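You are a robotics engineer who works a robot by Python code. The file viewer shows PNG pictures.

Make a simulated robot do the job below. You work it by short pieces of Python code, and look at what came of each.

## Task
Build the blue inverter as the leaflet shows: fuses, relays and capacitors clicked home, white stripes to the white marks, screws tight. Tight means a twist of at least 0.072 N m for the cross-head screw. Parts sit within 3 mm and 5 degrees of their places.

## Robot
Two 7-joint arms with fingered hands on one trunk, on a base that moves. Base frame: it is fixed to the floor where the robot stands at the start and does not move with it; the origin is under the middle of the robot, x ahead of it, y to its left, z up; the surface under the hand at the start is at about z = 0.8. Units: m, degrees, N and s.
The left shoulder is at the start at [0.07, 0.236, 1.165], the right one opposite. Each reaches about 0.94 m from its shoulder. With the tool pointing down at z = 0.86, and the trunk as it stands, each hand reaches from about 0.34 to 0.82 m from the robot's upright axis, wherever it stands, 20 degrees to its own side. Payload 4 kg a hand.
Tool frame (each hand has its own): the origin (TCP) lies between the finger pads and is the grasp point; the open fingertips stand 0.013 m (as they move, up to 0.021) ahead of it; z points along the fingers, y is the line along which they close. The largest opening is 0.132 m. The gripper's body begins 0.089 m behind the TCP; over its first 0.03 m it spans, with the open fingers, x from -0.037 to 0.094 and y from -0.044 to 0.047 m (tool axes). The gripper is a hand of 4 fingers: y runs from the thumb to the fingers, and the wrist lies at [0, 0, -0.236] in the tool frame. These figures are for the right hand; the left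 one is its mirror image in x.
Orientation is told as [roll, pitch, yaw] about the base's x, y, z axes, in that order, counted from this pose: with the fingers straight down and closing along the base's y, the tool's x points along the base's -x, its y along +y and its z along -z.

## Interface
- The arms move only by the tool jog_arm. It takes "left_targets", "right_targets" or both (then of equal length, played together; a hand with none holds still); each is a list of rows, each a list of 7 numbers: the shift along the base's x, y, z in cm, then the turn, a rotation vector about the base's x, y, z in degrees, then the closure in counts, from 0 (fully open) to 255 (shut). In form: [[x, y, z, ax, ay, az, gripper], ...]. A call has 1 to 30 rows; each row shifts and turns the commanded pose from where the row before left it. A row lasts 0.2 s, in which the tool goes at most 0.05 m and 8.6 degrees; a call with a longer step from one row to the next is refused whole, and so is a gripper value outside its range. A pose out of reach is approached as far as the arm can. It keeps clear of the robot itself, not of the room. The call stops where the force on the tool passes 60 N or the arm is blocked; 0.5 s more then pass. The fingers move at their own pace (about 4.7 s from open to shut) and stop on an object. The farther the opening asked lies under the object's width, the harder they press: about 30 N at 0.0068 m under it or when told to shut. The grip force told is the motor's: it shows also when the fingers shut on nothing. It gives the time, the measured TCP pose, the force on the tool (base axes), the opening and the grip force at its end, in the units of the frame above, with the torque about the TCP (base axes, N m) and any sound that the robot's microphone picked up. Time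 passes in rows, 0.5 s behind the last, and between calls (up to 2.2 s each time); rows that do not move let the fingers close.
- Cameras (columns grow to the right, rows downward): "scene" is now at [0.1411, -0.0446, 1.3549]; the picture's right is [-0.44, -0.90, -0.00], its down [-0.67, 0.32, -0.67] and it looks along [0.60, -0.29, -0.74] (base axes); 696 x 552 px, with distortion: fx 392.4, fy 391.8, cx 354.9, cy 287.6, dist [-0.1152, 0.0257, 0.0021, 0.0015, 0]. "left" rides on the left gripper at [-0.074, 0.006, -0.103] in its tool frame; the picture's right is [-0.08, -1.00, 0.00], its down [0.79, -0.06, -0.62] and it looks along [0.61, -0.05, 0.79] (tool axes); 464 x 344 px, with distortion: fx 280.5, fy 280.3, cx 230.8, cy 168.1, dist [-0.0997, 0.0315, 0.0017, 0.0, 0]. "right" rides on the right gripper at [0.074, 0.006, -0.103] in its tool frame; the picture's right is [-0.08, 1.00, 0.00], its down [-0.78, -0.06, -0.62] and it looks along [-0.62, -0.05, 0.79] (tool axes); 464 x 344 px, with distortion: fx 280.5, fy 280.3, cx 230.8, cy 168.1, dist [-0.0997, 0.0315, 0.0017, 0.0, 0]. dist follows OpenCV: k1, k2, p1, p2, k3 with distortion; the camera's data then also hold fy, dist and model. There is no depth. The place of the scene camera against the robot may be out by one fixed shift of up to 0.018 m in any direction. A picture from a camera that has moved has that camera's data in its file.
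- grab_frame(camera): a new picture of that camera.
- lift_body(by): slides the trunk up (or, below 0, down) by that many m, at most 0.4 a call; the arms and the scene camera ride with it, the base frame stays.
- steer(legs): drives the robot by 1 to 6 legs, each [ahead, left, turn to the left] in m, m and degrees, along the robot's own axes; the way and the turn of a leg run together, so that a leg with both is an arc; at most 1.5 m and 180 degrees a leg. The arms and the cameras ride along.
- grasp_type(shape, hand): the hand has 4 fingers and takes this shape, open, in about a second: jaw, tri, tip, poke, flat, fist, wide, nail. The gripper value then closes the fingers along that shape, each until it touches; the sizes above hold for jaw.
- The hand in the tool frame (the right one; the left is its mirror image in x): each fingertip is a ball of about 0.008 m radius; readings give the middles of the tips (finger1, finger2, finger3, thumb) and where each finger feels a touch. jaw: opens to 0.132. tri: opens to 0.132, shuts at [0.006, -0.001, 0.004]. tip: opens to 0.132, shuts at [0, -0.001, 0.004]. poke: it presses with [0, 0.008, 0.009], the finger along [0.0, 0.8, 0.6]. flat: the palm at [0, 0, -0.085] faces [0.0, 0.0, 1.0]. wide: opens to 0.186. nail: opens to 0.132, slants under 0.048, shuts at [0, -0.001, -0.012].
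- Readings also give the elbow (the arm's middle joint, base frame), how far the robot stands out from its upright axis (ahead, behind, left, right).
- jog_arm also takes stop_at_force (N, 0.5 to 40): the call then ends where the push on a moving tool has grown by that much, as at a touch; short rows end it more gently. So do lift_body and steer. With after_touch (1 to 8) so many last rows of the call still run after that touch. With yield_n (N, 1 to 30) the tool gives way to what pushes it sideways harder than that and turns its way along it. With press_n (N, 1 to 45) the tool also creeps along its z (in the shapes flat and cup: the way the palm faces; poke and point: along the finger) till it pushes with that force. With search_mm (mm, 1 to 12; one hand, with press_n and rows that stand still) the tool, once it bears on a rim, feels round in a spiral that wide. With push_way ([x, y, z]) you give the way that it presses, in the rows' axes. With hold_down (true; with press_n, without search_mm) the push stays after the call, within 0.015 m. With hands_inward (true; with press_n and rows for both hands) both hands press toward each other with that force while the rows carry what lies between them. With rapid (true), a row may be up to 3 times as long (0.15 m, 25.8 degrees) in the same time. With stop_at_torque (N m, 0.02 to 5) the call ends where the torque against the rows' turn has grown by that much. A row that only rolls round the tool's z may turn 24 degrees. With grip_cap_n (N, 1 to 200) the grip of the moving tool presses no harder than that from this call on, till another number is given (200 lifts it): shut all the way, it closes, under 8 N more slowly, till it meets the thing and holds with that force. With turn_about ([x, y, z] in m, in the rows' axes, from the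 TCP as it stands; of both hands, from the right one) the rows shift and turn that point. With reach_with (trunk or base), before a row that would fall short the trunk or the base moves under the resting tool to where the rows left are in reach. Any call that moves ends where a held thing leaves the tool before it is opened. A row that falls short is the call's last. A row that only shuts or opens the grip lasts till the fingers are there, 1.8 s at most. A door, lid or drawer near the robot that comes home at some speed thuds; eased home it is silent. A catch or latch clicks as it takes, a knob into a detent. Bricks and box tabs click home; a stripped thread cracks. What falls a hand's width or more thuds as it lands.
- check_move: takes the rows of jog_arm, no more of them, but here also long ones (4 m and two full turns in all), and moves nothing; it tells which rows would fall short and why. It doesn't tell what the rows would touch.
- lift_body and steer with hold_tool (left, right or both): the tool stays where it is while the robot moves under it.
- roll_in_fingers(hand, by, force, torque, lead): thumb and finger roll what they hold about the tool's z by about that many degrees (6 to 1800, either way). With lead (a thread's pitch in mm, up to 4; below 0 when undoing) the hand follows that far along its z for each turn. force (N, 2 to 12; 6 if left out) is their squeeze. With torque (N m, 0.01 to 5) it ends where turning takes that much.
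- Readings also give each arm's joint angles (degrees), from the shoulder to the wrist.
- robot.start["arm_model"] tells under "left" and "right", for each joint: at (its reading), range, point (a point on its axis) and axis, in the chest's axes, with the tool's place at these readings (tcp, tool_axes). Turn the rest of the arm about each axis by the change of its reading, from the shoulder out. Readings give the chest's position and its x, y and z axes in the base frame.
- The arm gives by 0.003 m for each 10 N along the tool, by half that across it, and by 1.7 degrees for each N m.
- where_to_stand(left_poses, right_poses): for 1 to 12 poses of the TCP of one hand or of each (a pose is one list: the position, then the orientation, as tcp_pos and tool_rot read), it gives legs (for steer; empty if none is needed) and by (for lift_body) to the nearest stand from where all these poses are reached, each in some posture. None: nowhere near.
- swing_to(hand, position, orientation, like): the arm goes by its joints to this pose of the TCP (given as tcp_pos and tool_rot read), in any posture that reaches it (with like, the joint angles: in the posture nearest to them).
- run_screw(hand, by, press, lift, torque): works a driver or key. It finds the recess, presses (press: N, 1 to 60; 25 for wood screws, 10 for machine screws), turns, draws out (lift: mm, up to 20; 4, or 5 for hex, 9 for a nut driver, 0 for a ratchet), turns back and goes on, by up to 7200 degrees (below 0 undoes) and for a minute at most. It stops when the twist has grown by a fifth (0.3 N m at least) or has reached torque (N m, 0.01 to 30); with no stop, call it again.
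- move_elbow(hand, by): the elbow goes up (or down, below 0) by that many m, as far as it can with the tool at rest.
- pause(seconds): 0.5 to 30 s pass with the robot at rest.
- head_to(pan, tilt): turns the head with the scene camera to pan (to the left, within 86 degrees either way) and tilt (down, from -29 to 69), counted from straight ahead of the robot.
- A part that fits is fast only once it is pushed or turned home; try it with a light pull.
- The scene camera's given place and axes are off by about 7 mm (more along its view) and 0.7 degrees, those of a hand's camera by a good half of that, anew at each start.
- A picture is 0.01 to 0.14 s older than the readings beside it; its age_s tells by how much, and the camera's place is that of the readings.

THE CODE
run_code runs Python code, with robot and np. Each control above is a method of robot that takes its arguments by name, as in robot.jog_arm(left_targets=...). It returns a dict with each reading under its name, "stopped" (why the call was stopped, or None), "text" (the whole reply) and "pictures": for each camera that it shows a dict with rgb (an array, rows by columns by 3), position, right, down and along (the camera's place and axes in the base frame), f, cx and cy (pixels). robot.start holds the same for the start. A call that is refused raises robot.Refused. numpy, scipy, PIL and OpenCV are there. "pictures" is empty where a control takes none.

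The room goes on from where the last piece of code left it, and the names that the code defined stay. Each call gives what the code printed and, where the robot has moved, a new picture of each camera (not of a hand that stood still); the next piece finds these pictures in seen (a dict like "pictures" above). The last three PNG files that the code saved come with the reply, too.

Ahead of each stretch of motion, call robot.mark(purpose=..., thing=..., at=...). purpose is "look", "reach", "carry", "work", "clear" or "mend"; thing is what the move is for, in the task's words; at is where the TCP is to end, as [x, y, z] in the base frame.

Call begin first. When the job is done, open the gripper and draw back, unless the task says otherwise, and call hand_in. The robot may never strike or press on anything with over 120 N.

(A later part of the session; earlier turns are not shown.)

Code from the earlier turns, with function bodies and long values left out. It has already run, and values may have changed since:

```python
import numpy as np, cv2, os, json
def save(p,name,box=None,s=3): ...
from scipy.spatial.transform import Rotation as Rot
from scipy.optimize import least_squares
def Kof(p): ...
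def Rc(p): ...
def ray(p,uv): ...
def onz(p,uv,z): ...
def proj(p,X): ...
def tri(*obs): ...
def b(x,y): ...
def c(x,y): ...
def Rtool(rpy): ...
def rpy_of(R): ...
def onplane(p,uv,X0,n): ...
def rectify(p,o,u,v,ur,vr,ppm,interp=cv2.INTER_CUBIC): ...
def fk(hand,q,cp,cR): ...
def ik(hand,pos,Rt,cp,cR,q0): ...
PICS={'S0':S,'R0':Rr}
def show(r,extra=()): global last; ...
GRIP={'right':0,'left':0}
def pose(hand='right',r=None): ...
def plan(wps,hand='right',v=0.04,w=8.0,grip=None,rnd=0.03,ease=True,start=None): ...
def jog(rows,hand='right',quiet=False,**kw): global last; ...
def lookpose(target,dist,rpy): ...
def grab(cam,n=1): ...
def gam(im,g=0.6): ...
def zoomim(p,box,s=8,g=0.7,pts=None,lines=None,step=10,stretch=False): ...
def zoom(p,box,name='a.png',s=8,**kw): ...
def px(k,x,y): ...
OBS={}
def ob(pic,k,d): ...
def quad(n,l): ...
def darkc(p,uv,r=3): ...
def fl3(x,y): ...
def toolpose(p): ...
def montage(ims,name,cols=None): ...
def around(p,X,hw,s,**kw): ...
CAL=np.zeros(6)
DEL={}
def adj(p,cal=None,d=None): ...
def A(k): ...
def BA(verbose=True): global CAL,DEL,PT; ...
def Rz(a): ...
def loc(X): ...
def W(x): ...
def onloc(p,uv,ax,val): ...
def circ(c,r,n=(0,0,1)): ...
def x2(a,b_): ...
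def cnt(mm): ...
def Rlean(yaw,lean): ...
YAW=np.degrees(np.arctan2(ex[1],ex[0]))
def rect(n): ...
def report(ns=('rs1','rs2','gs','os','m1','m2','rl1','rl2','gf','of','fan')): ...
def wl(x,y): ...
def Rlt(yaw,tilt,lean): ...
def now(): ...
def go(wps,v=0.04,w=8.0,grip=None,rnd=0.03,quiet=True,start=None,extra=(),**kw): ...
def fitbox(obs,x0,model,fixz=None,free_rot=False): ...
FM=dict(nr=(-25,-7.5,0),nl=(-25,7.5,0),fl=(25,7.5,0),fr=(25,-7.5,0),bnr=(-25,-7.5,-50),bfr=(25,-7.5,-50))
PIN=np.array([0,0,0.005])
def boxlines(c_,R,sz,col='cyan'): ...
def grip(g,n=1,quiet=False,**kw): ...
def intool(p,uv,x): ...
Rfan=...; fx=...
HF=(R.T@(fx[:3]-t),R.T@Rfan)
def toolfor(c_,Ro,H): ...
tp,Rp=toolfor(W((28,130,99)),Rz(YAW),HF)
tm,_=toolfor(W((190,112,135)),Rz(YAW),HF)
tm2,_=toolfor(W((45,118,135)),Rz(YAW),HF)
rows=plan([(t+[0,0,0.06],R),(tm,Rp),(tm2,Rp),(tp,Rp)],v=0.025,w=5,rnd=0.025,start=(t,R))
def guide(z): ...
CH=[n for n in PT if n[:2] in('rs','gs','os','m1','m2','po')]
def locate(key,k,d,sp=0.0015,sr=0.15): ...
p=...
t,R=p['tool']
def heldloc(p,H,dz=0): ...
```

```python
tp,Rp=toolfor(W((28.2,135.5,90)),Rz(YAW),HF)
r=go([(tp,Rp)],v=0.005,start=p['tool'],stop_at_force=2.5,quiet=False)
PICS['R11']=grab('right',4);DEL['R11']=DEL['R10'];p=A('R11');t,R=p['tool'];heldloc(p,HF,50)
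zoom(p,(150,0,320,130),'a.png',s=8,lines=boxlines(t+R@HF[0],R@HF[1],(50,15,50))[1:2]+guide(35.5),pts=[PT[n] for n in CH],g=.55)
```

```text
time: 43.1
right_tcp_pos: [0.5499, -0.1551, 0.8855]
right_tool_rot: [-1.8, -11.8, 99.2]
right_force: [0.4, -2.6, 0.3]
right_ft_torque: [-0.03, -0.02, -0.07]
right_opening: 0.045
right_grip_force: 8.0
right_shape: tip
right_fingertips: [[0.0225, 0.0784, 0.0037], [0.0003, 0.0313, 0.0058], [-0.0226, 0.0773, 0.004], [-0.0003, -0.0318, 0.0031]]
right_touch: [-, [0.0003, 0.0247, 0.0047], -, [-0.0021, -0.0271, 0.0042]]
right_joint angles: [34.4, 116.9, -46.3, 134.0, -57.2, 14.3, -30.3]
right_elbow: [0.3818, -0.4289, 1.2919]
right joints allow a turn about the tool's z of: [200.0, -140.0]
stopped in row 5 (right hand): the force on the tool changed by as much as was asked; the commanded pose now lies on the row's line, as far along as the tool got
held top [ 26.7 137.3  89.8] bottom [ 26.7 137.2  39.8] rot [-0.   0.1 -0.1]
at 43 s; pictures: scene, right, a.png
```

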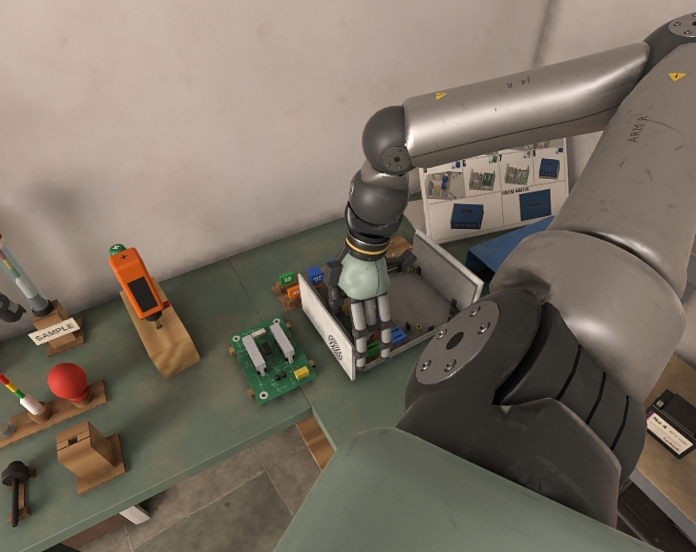

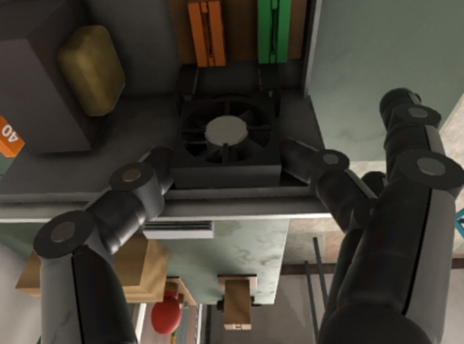

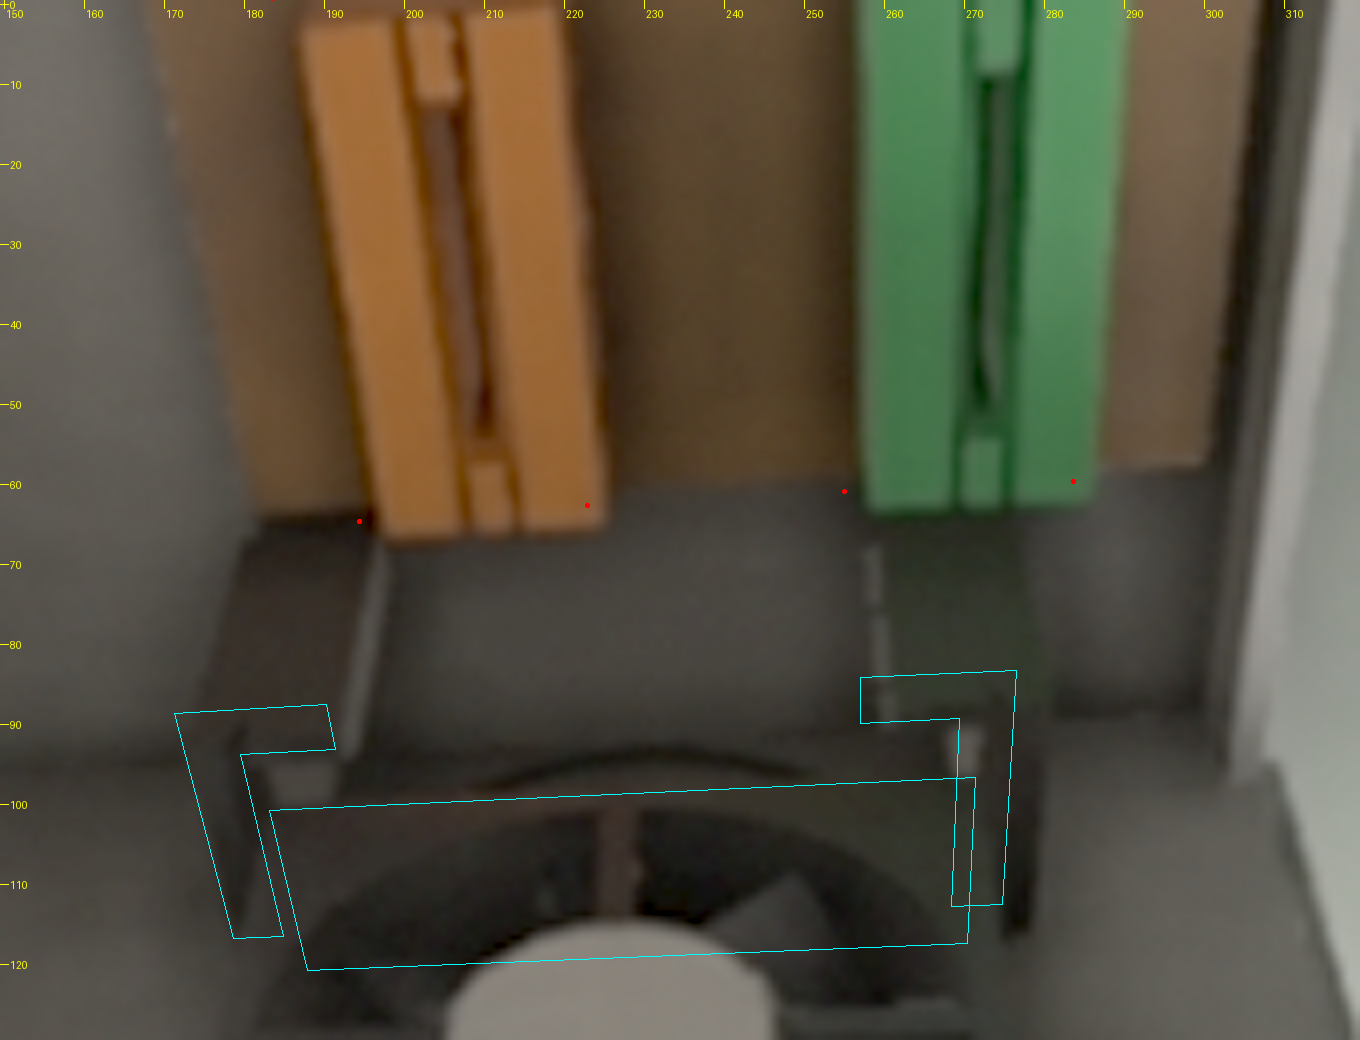

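```python
p=locate('R11','a',{**quad('os',[(559,7),(610,526),(381,541),(300,26)]),**quad('gs',[None,(1097,503),(864,514),None])})
heldloc(p,HF,50)
t,R=p['tool'];cur=loc(t+R@HF[0])
tp,Rp=toolfor(W((28.3,cur[1]-0.3,cur[2]-3)),Rz(YAW),HF)
robot.mark(purpose='carry',thing='fan into its guides',at=list(tp-[0,0,0.028]))
r=go([(tp,R),(tp-[0,0,0.026],R)],v=0.003,rnd=0.001,start=p['tool'],stop_at_force=3,quiet=False)
PICS['R12']=grab('right',4);DEL['R12']=DEL['R11'];p=A('R12');t,R=p['tool'];heldloc(p,HF,50)
zoom(p,(130,0,340,200),'a.png',s=6,lines=boxlines(t+R@HF[0],R@HF[1],(50,15,50))[:2]+guide(35.5),pts=[PT[n] for n in CH],g=.55)
```

```text
locate [-0.1 -3.   1.3] [-0.   -0.01 -0.02] res [-0.4  0.1  0.2 -0.   0.3 -0.4 -0.   0.2  0.1  0.3 -0.2 -0.2]
held top [ 28.1 135.8  89.1] bottom [ 28.1 135.8  39.1] rot [-0.1  0.  -0.1]
time: 45.9
right_tcp_pos: [0.5514, -0.1549, 0.8563]
right_tool_rot: [-1.8, -11.9, 99.4]
right_force: [-0.3, -1.2, 0.1]
right_ft_torque: [0.03, -0.03, -0.01]
right_opening: 0.045
right_grip_force: 8.1
right_shape: tip
right_fingertips: [[0.0225, 0.0784, 0.0037], [0.0003, 0.0313, 0.0058], [-0.0226, 0.0773, 0.004], [-0.0003, -0.0318, 0.0031]]
right_touch: [-, [0.0003, 0.0247, 0.0055], -, [-0.0011, -0.0257, 0.0036]]
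right_joint angles: [32.8, 114.7, -50.0, 133.0, -54.5, 10.2, -31.8]
right_elbow: [0.3929, -0.4284, 1.2787]
right joints allow a turn about the tool's z of: [200.0, -140.0]
held top [ 28.5 135.1  59.8] bottom [ 28.6 135.    9.8] rot [-0.1 -0.1 -0.1]
at 46 s; pictures: scene, right, a.png
```

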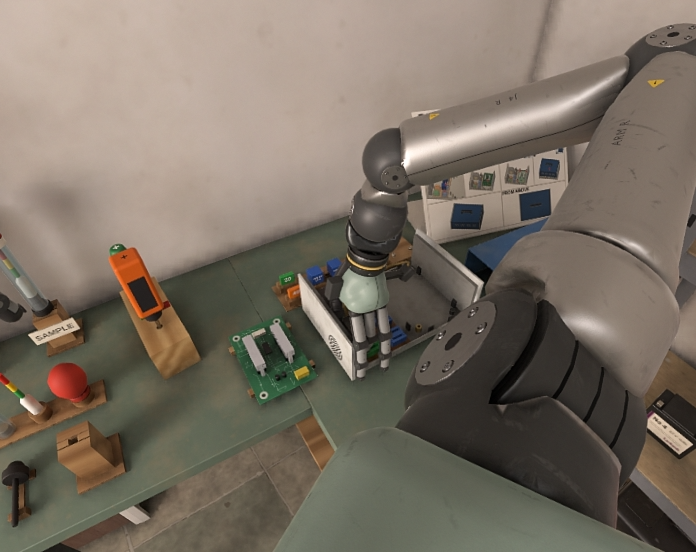

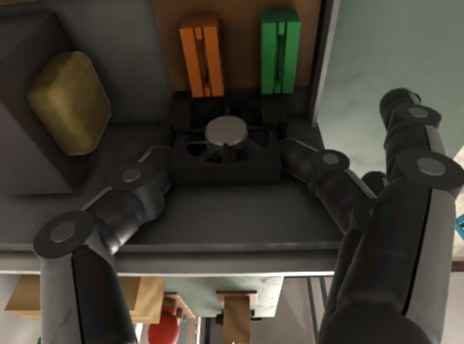

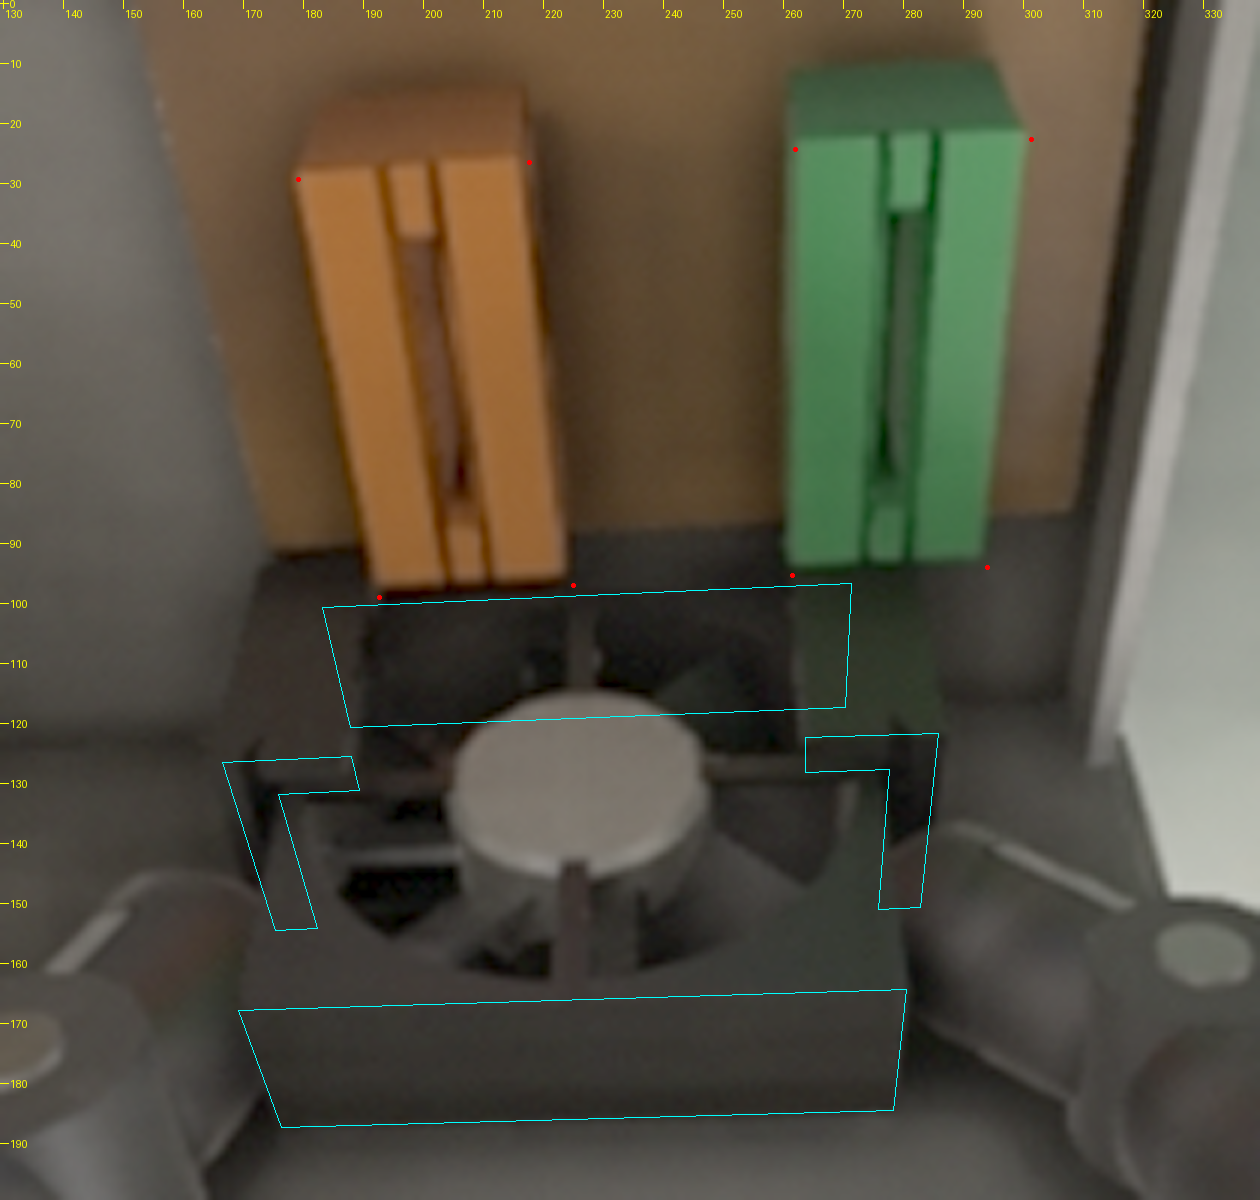

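```python
p=locate('R12','a',{**quad('os',[(529,155),(568,578),(371,588),(294,170)]),**quad('gs',[(1026,129),(981,557),(786,567),(790,141)])})
heldloc(p,HF,50)
def step(d,n=1,g=None,rv=(0,0,0)): return [[float(x) for x in (*(np.array(d)/10/n),*(np.array(rv)/n),GRIP['right'] if g is None else g)]]*n   # d in mm
r=jog(step((0,0,-6),5),stop_at_force=3)
PICS['R13']=grab('right',2);DEL['R13']=DEL['R12'];p=A('R13');t,R=p['tool'];heldloc(p,HF,50)
zoom(p,(130,0,340,200),'a.png',s=5,lines=boxlines(t+R@HF[0],R@HF[1],(50,15,50))[:1],pts=[PT[n] for n in CH],g=.55)
```

```text
locate [-0.6 -2.7  2. ] [0.   0.07 0.09] res [-0.1  0.3  0.2  0.4  0.2  0.  -0.1 -0.2 -0.7 -0.4  0.1 -0.1  0.6  0.2 -0.  -0.1]
held top [ 28.1 135.5  60.4] bottom [ 28.1 135.4  10.4] rot [-0.1 -0.  -0. ]
time: 47.1
right_tcp_pos: [0.5496, -0.1542, 0.8555]
right_tool_rot: [-1.8, -11.8, 99.3]
right_force: [0.8, -1.9, 0.5]
right_ft_torque: [0.0, -0.02, -0.07]
right_opening: 0.045
right_grip_force: 7.7
right_shape: tip
right_fingertips: [[0.0225, 0.0784, 0.0037], [0.0003, 0.0313, 0.0058], [-0.0226, 0.0773, 0.004], [-0.0003, -0.0318, 0.0031]]
right_touch: [-, [-0.0001, 0.0247, 0.0053], -, [-0.0014, -0.0266, 0.0042]]
right_joint angles: [32.7, 114.6, -50.0, 133.1, -54.4, 10.0, -31.7]
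right_elbow: [0.3935, -0.4294, 1.2765]
right joints allow a turn about the tool's z of: [200.0, -140.0]
stopped in row 3 (right hand): the force on the tool changed by as much as was asked; the commanded pose now lies on the row's line, as far along as the tool got
held top [ 28.3 136.4  60.9] bottom [ 28.3 136.4  10.9] rot [-0.1 -0.  -0.1]
at 47 s; pictures: scene, a.png
```

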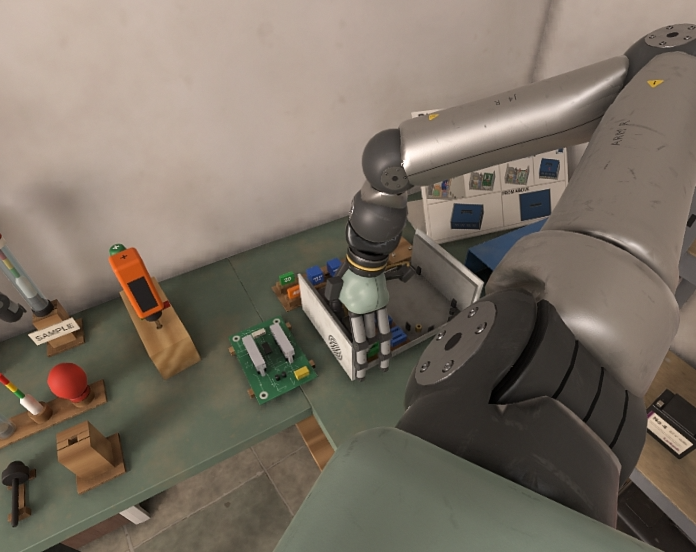

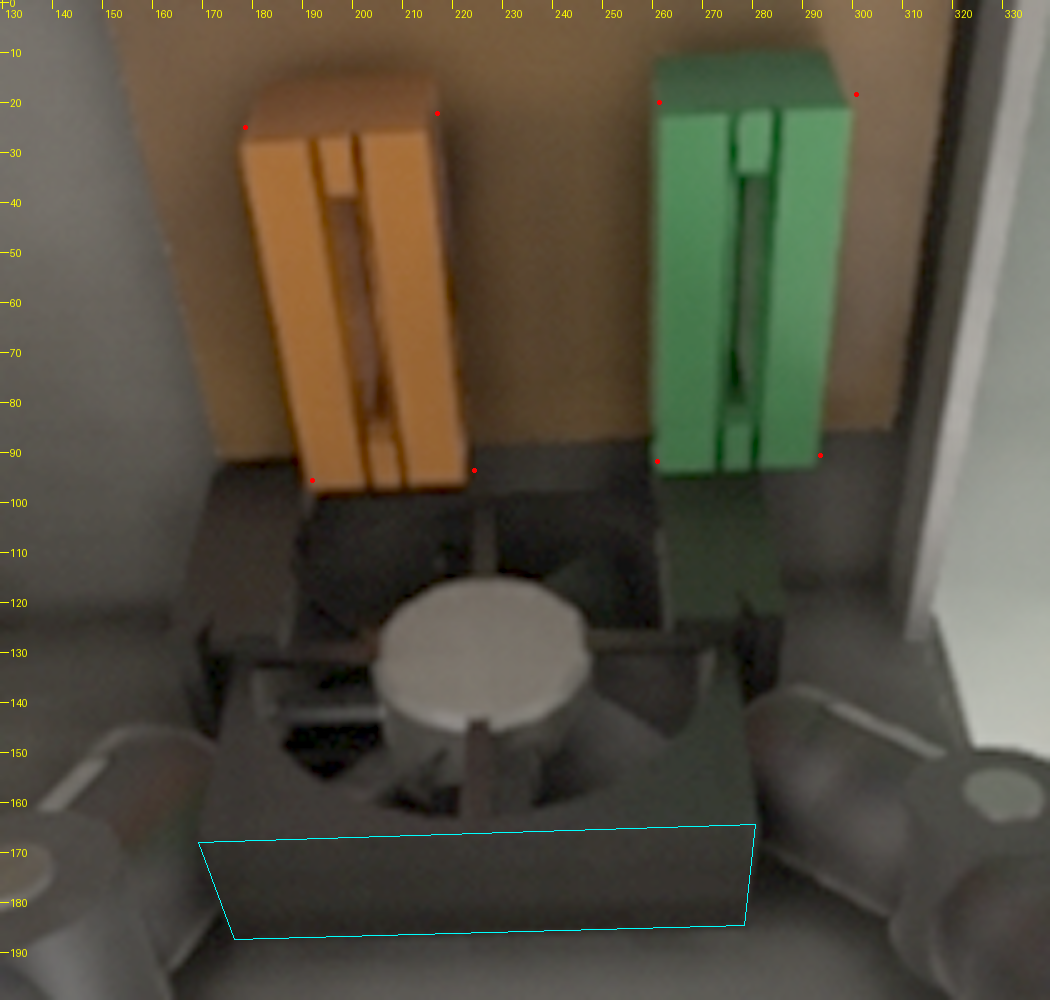

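```python
robot.mark(purpose='work',thing='press the fan home',at=[0.55,-0.155,0.853])
r=jog(step((0,-0.2,-3),3)+step((0,0,0),3),stop_at_force=6)
PICS['R13']=grab('right',2);DEL['R13']=DEL['R12'];p=A('R13');t,R=p['tool'];heldloc(p,HF,50)
zoom(p,(130,0,340,200),'a.png',s=5,lines=boxlines(t+R@HF[0],R@HF[1],(50,15,50))[:1],pts=[PT[n] for n in CH],g=.55)
```

```text
time: 48.4
right_tcp_pos: [0.5496, -0.1541, 0.8551]
right_tool_rot: [-1.9, -11.8, 99.3]
right_force: [0.6, -2.5, 4.7]
right_mean force: [1.05, -2.64, 4.87]
right_ft_torque: [-0.02, -0.05, -0.07]
right_opening: 0.045
right_grip_force: 7.6
right_shape: tip
right_fingertips: [[0.0225, 0.0784, 0.0037], [0.0003, 0.0313, 0.0058], [-0.0226, 0.0773, 0.004], [-0.0003, -0.0318, 0.0031]]
right_touch: [-, [-0.0001, 0.0245, 0.0052], -, [-0.0023, -0.0265, 0.0035]]
right_joint angles: [32.7, 114.6, -50.1, 133.1, -54.3, 9.8, -31.7]
right_elbow: [0.3912, -0.4279, 1.2769]
right joints allow a turn about the tool's z of: [200.0, -140.0]
held top [ 27.6 135.3  60.4] bottom [ 27.7 135.3  10.4] rot [-0.1 -0.1 -0.2]
at 48 s; pictures: scene, a.png
```

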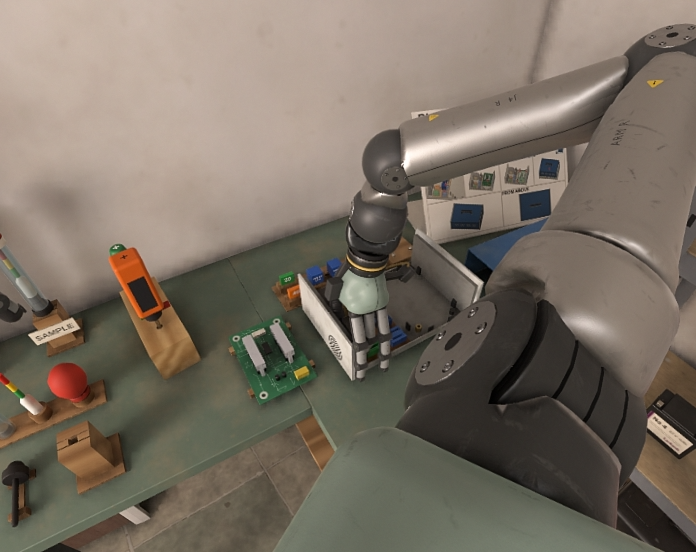

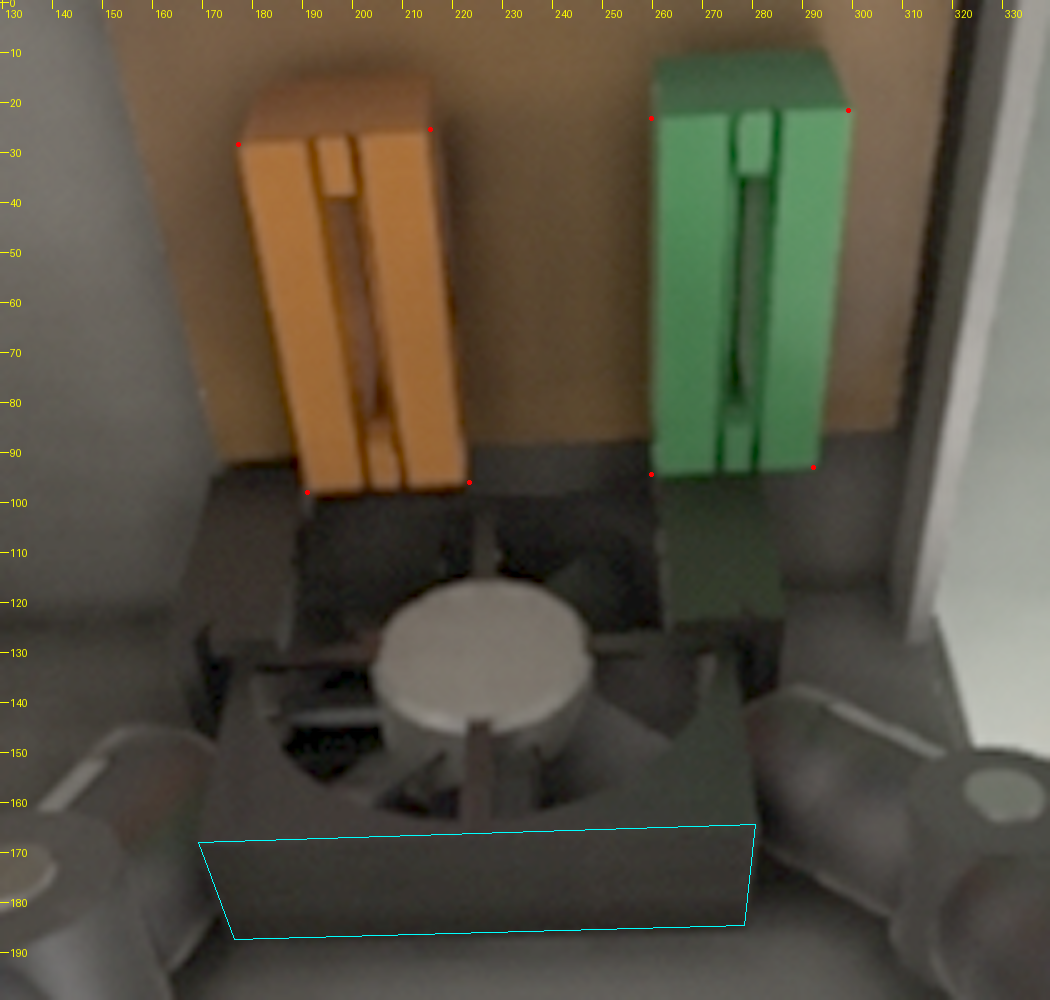

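```python
robot.mark(purpose='clear',thing='fan',at=[0.553,-0.172,0.93])
r=jog(step((0,-1,1.5),1,g=cnt(58))+step((0,0,0),1,g=cnt(58)),quiet=True)
t,R=now()
r=go([(t+Rz(YAW)@np.array([0,-0.008,0.02]),R),(t+Rz(YAW)@np.array([0.005,-0.018,0.07]),R)],v=0.02,rnd=0.01,start=(t,R),quiet=False)
PICS['R14']=grab('right',3)
PIN=np.array([0,-0.0005,0.0045])
Rg=Rlt(YAW-90,0,0);tg=W((242,158.3,60))-Rg@PIN
rows=plan([(W((215,150,130)),Rlt(YAW-45,0,0)),(W((242,158,110)),Rg),(tg,Rg)],v=0.025,w=8.3,rnd=0.02,grip=cnt(22),start=now())
print(len(rows),robot.check_move(right_targets=rows)['text'])
save(gam(PICS['R14']['rgb'],.6),'a.png',None,3)
```

```text
t 50.0 [0.5501, -0.1562, 0.8544] [-1.7, -11.8, 99.4] F [-0.5, 0.0, -0.7] open 0.0602 None
time: 51.7
right_tcp_pos: [0.5589, -0.1736, 0.9251]
right_tool_rot: [-1.9, -11.9, 99.4]
right_force: [-1.1, 0.1, -0.3]
right_ft_torque: [0.02, 0.02, -0.02]
right_opening: 0.0586
right_grip_force: 0.0
right_shape: tip
right_fingertips: [[0.0229, 0.0985, -0.0096], [0.0003, 0.0361, 0.0054], [-0.0231, 0.1, -0.0104], [-0.0001, -0.0391, 0.0034]]
right_joint angles: [36.0, 122.4, -43.7, 132.2, -58.7, 22.1, -33.1]
right_elbow: [0.3589, -0.4308, 1.315]
right joints allow a turn about the tool's z of: [200.0, -140.0]
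26 every row is in reach
right fingertips at the last pose, as now bent (base frame): [[0.852, -0.063, 0.872], [0.794, -0.095, 0.858], [0.86, -0.108, 0.873], [0.719, -0.106, 0.861]]
at 52 s; pictures: scene, right, a.png
```

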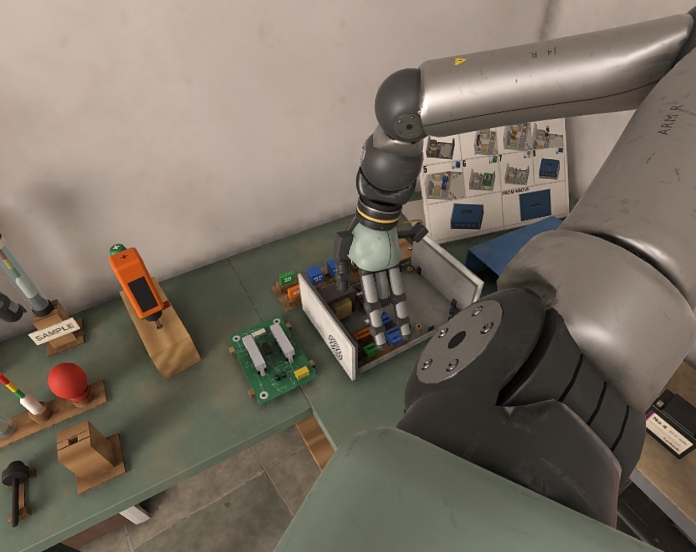

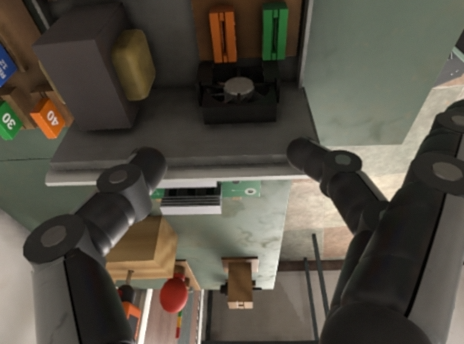

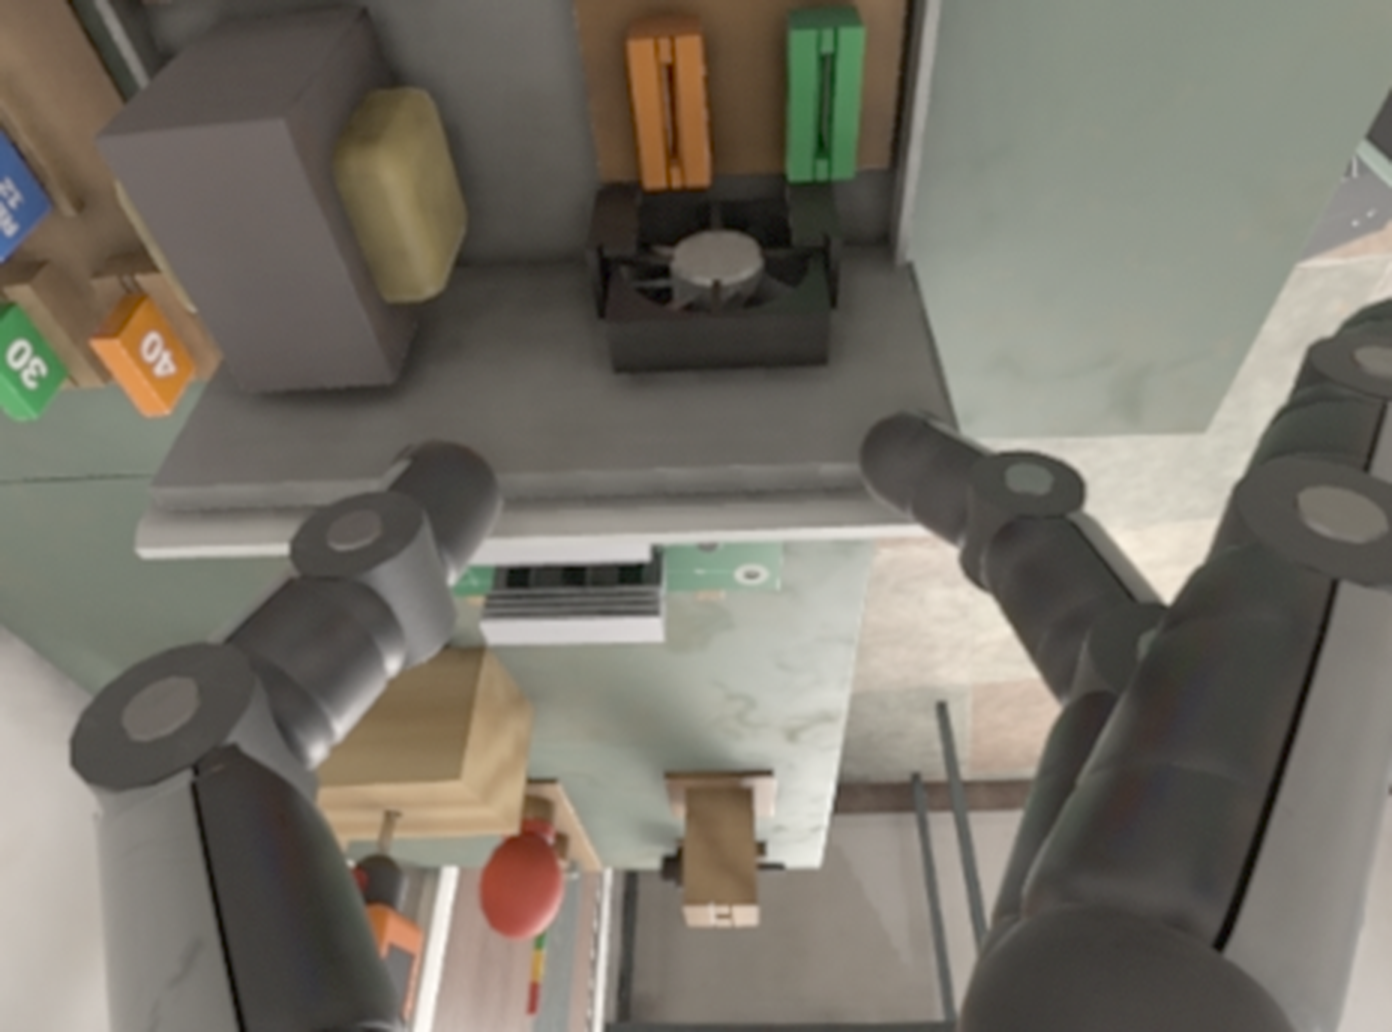

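```python
robot.mark(purpose='reach',thing='green fuse',at=list(W((242,158.3,33))))
r=jog(rows)
PICS['R15']=grab('right',4);p=A('R15')
zoom(p,(0,0,464,344),'a.png',s=3,pts=[PT[n] for n in PT if n[:2] in('gf','of','rl')],g=.6)
```

```text
time: 57.3
right_tcp_pos: [0.7588, -0.1007, 0.8638]
right_tool_rot: [-0.4, -0.2, -81.5]
right_force: [0.8, -1.6, -0.5]
right_ft_torque: [-0.02, -0.04, 0.0]
right_opening: 0.0233
right_grip_force: 0.1
right_shape: tip
right_fingertips: [[0.0232, 0.1007, -0.0098], [0.0007, 0.0187, 0.005], [-0.0227, 0.1022, -0.0118], [0.0, -0.0208, 0.0035]]
right_joint angles: [-47.8, 122.9, 24.5, 86.1, -63.4, 23.2, 141.7]
right_elbow: [0.5357, -0.2653, 1.2762]
right joints allow a turn about the tool's z of: [30.0, -330.0]
at 57 s; pictures: scene, right, a.png
```

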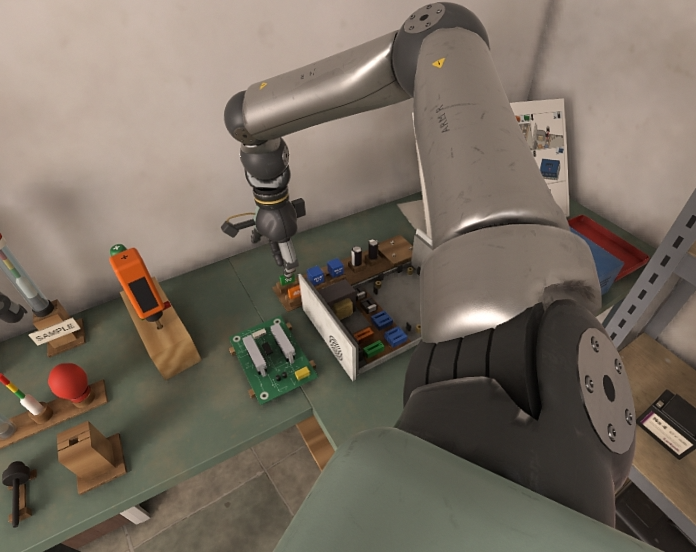

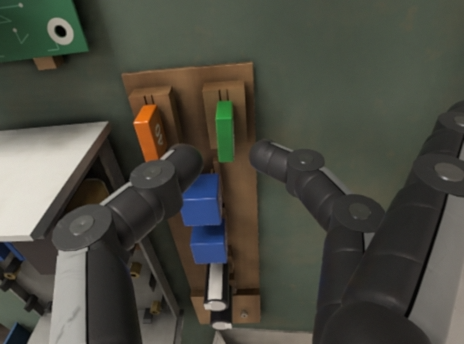

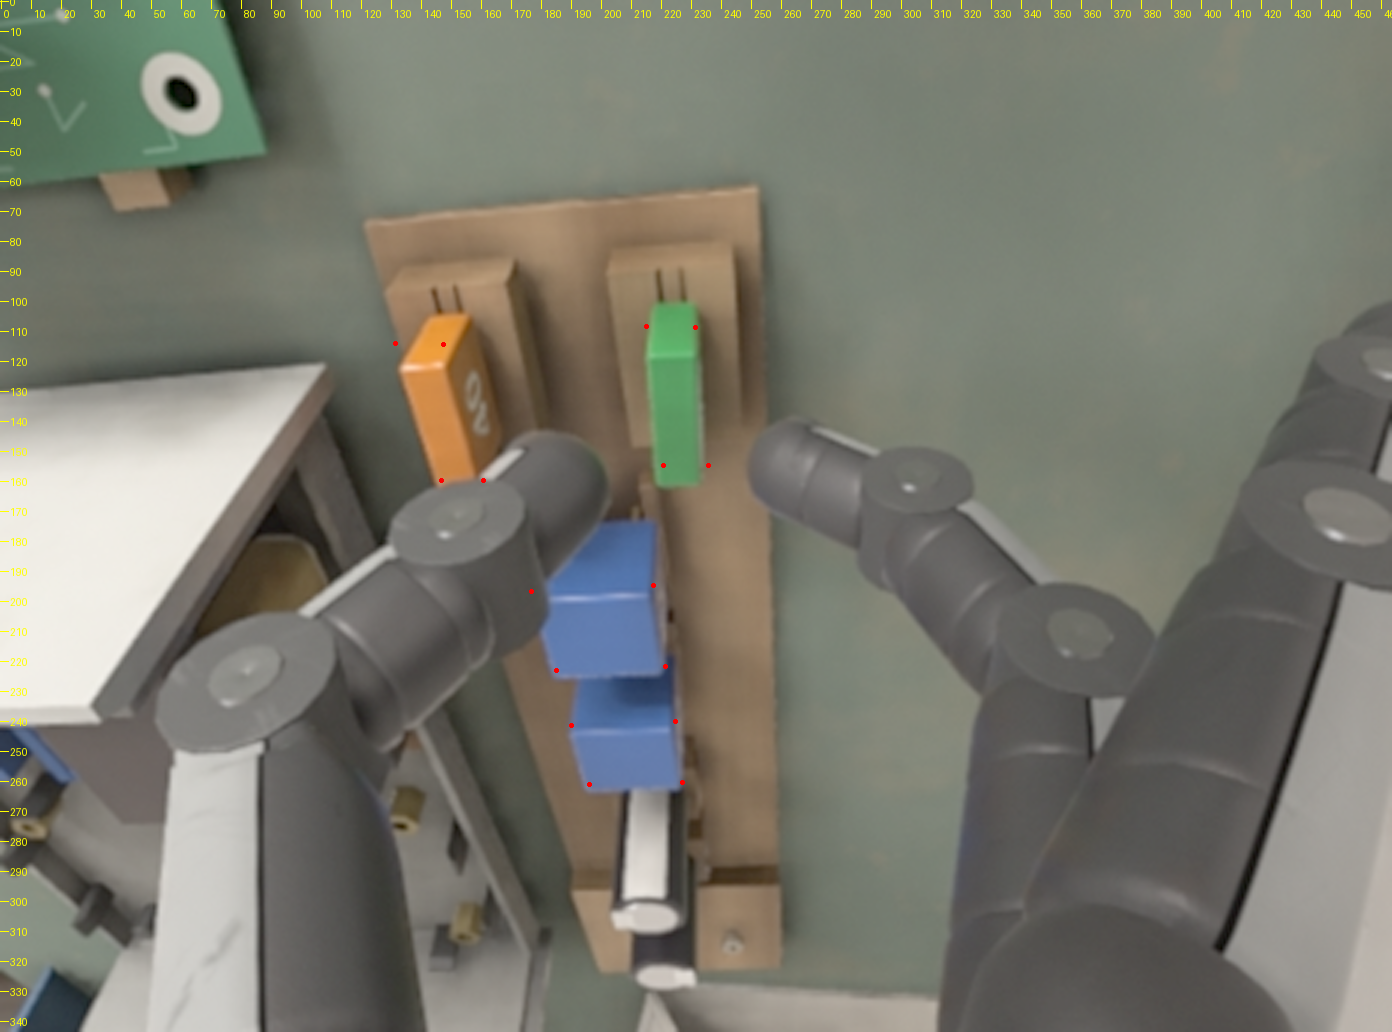

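```python
zoom(p,(120,90,270,275),'a.png',s=7,g=.7)
zoom(p,(120,250,270,344),'b.png',s=8,g=.7)
zoom(PICS['R14'],(0,0,310,195),'c.png',s=5,g=.6)
```

```text
at 57 s; pictures: a.png, b.png, c.png
```

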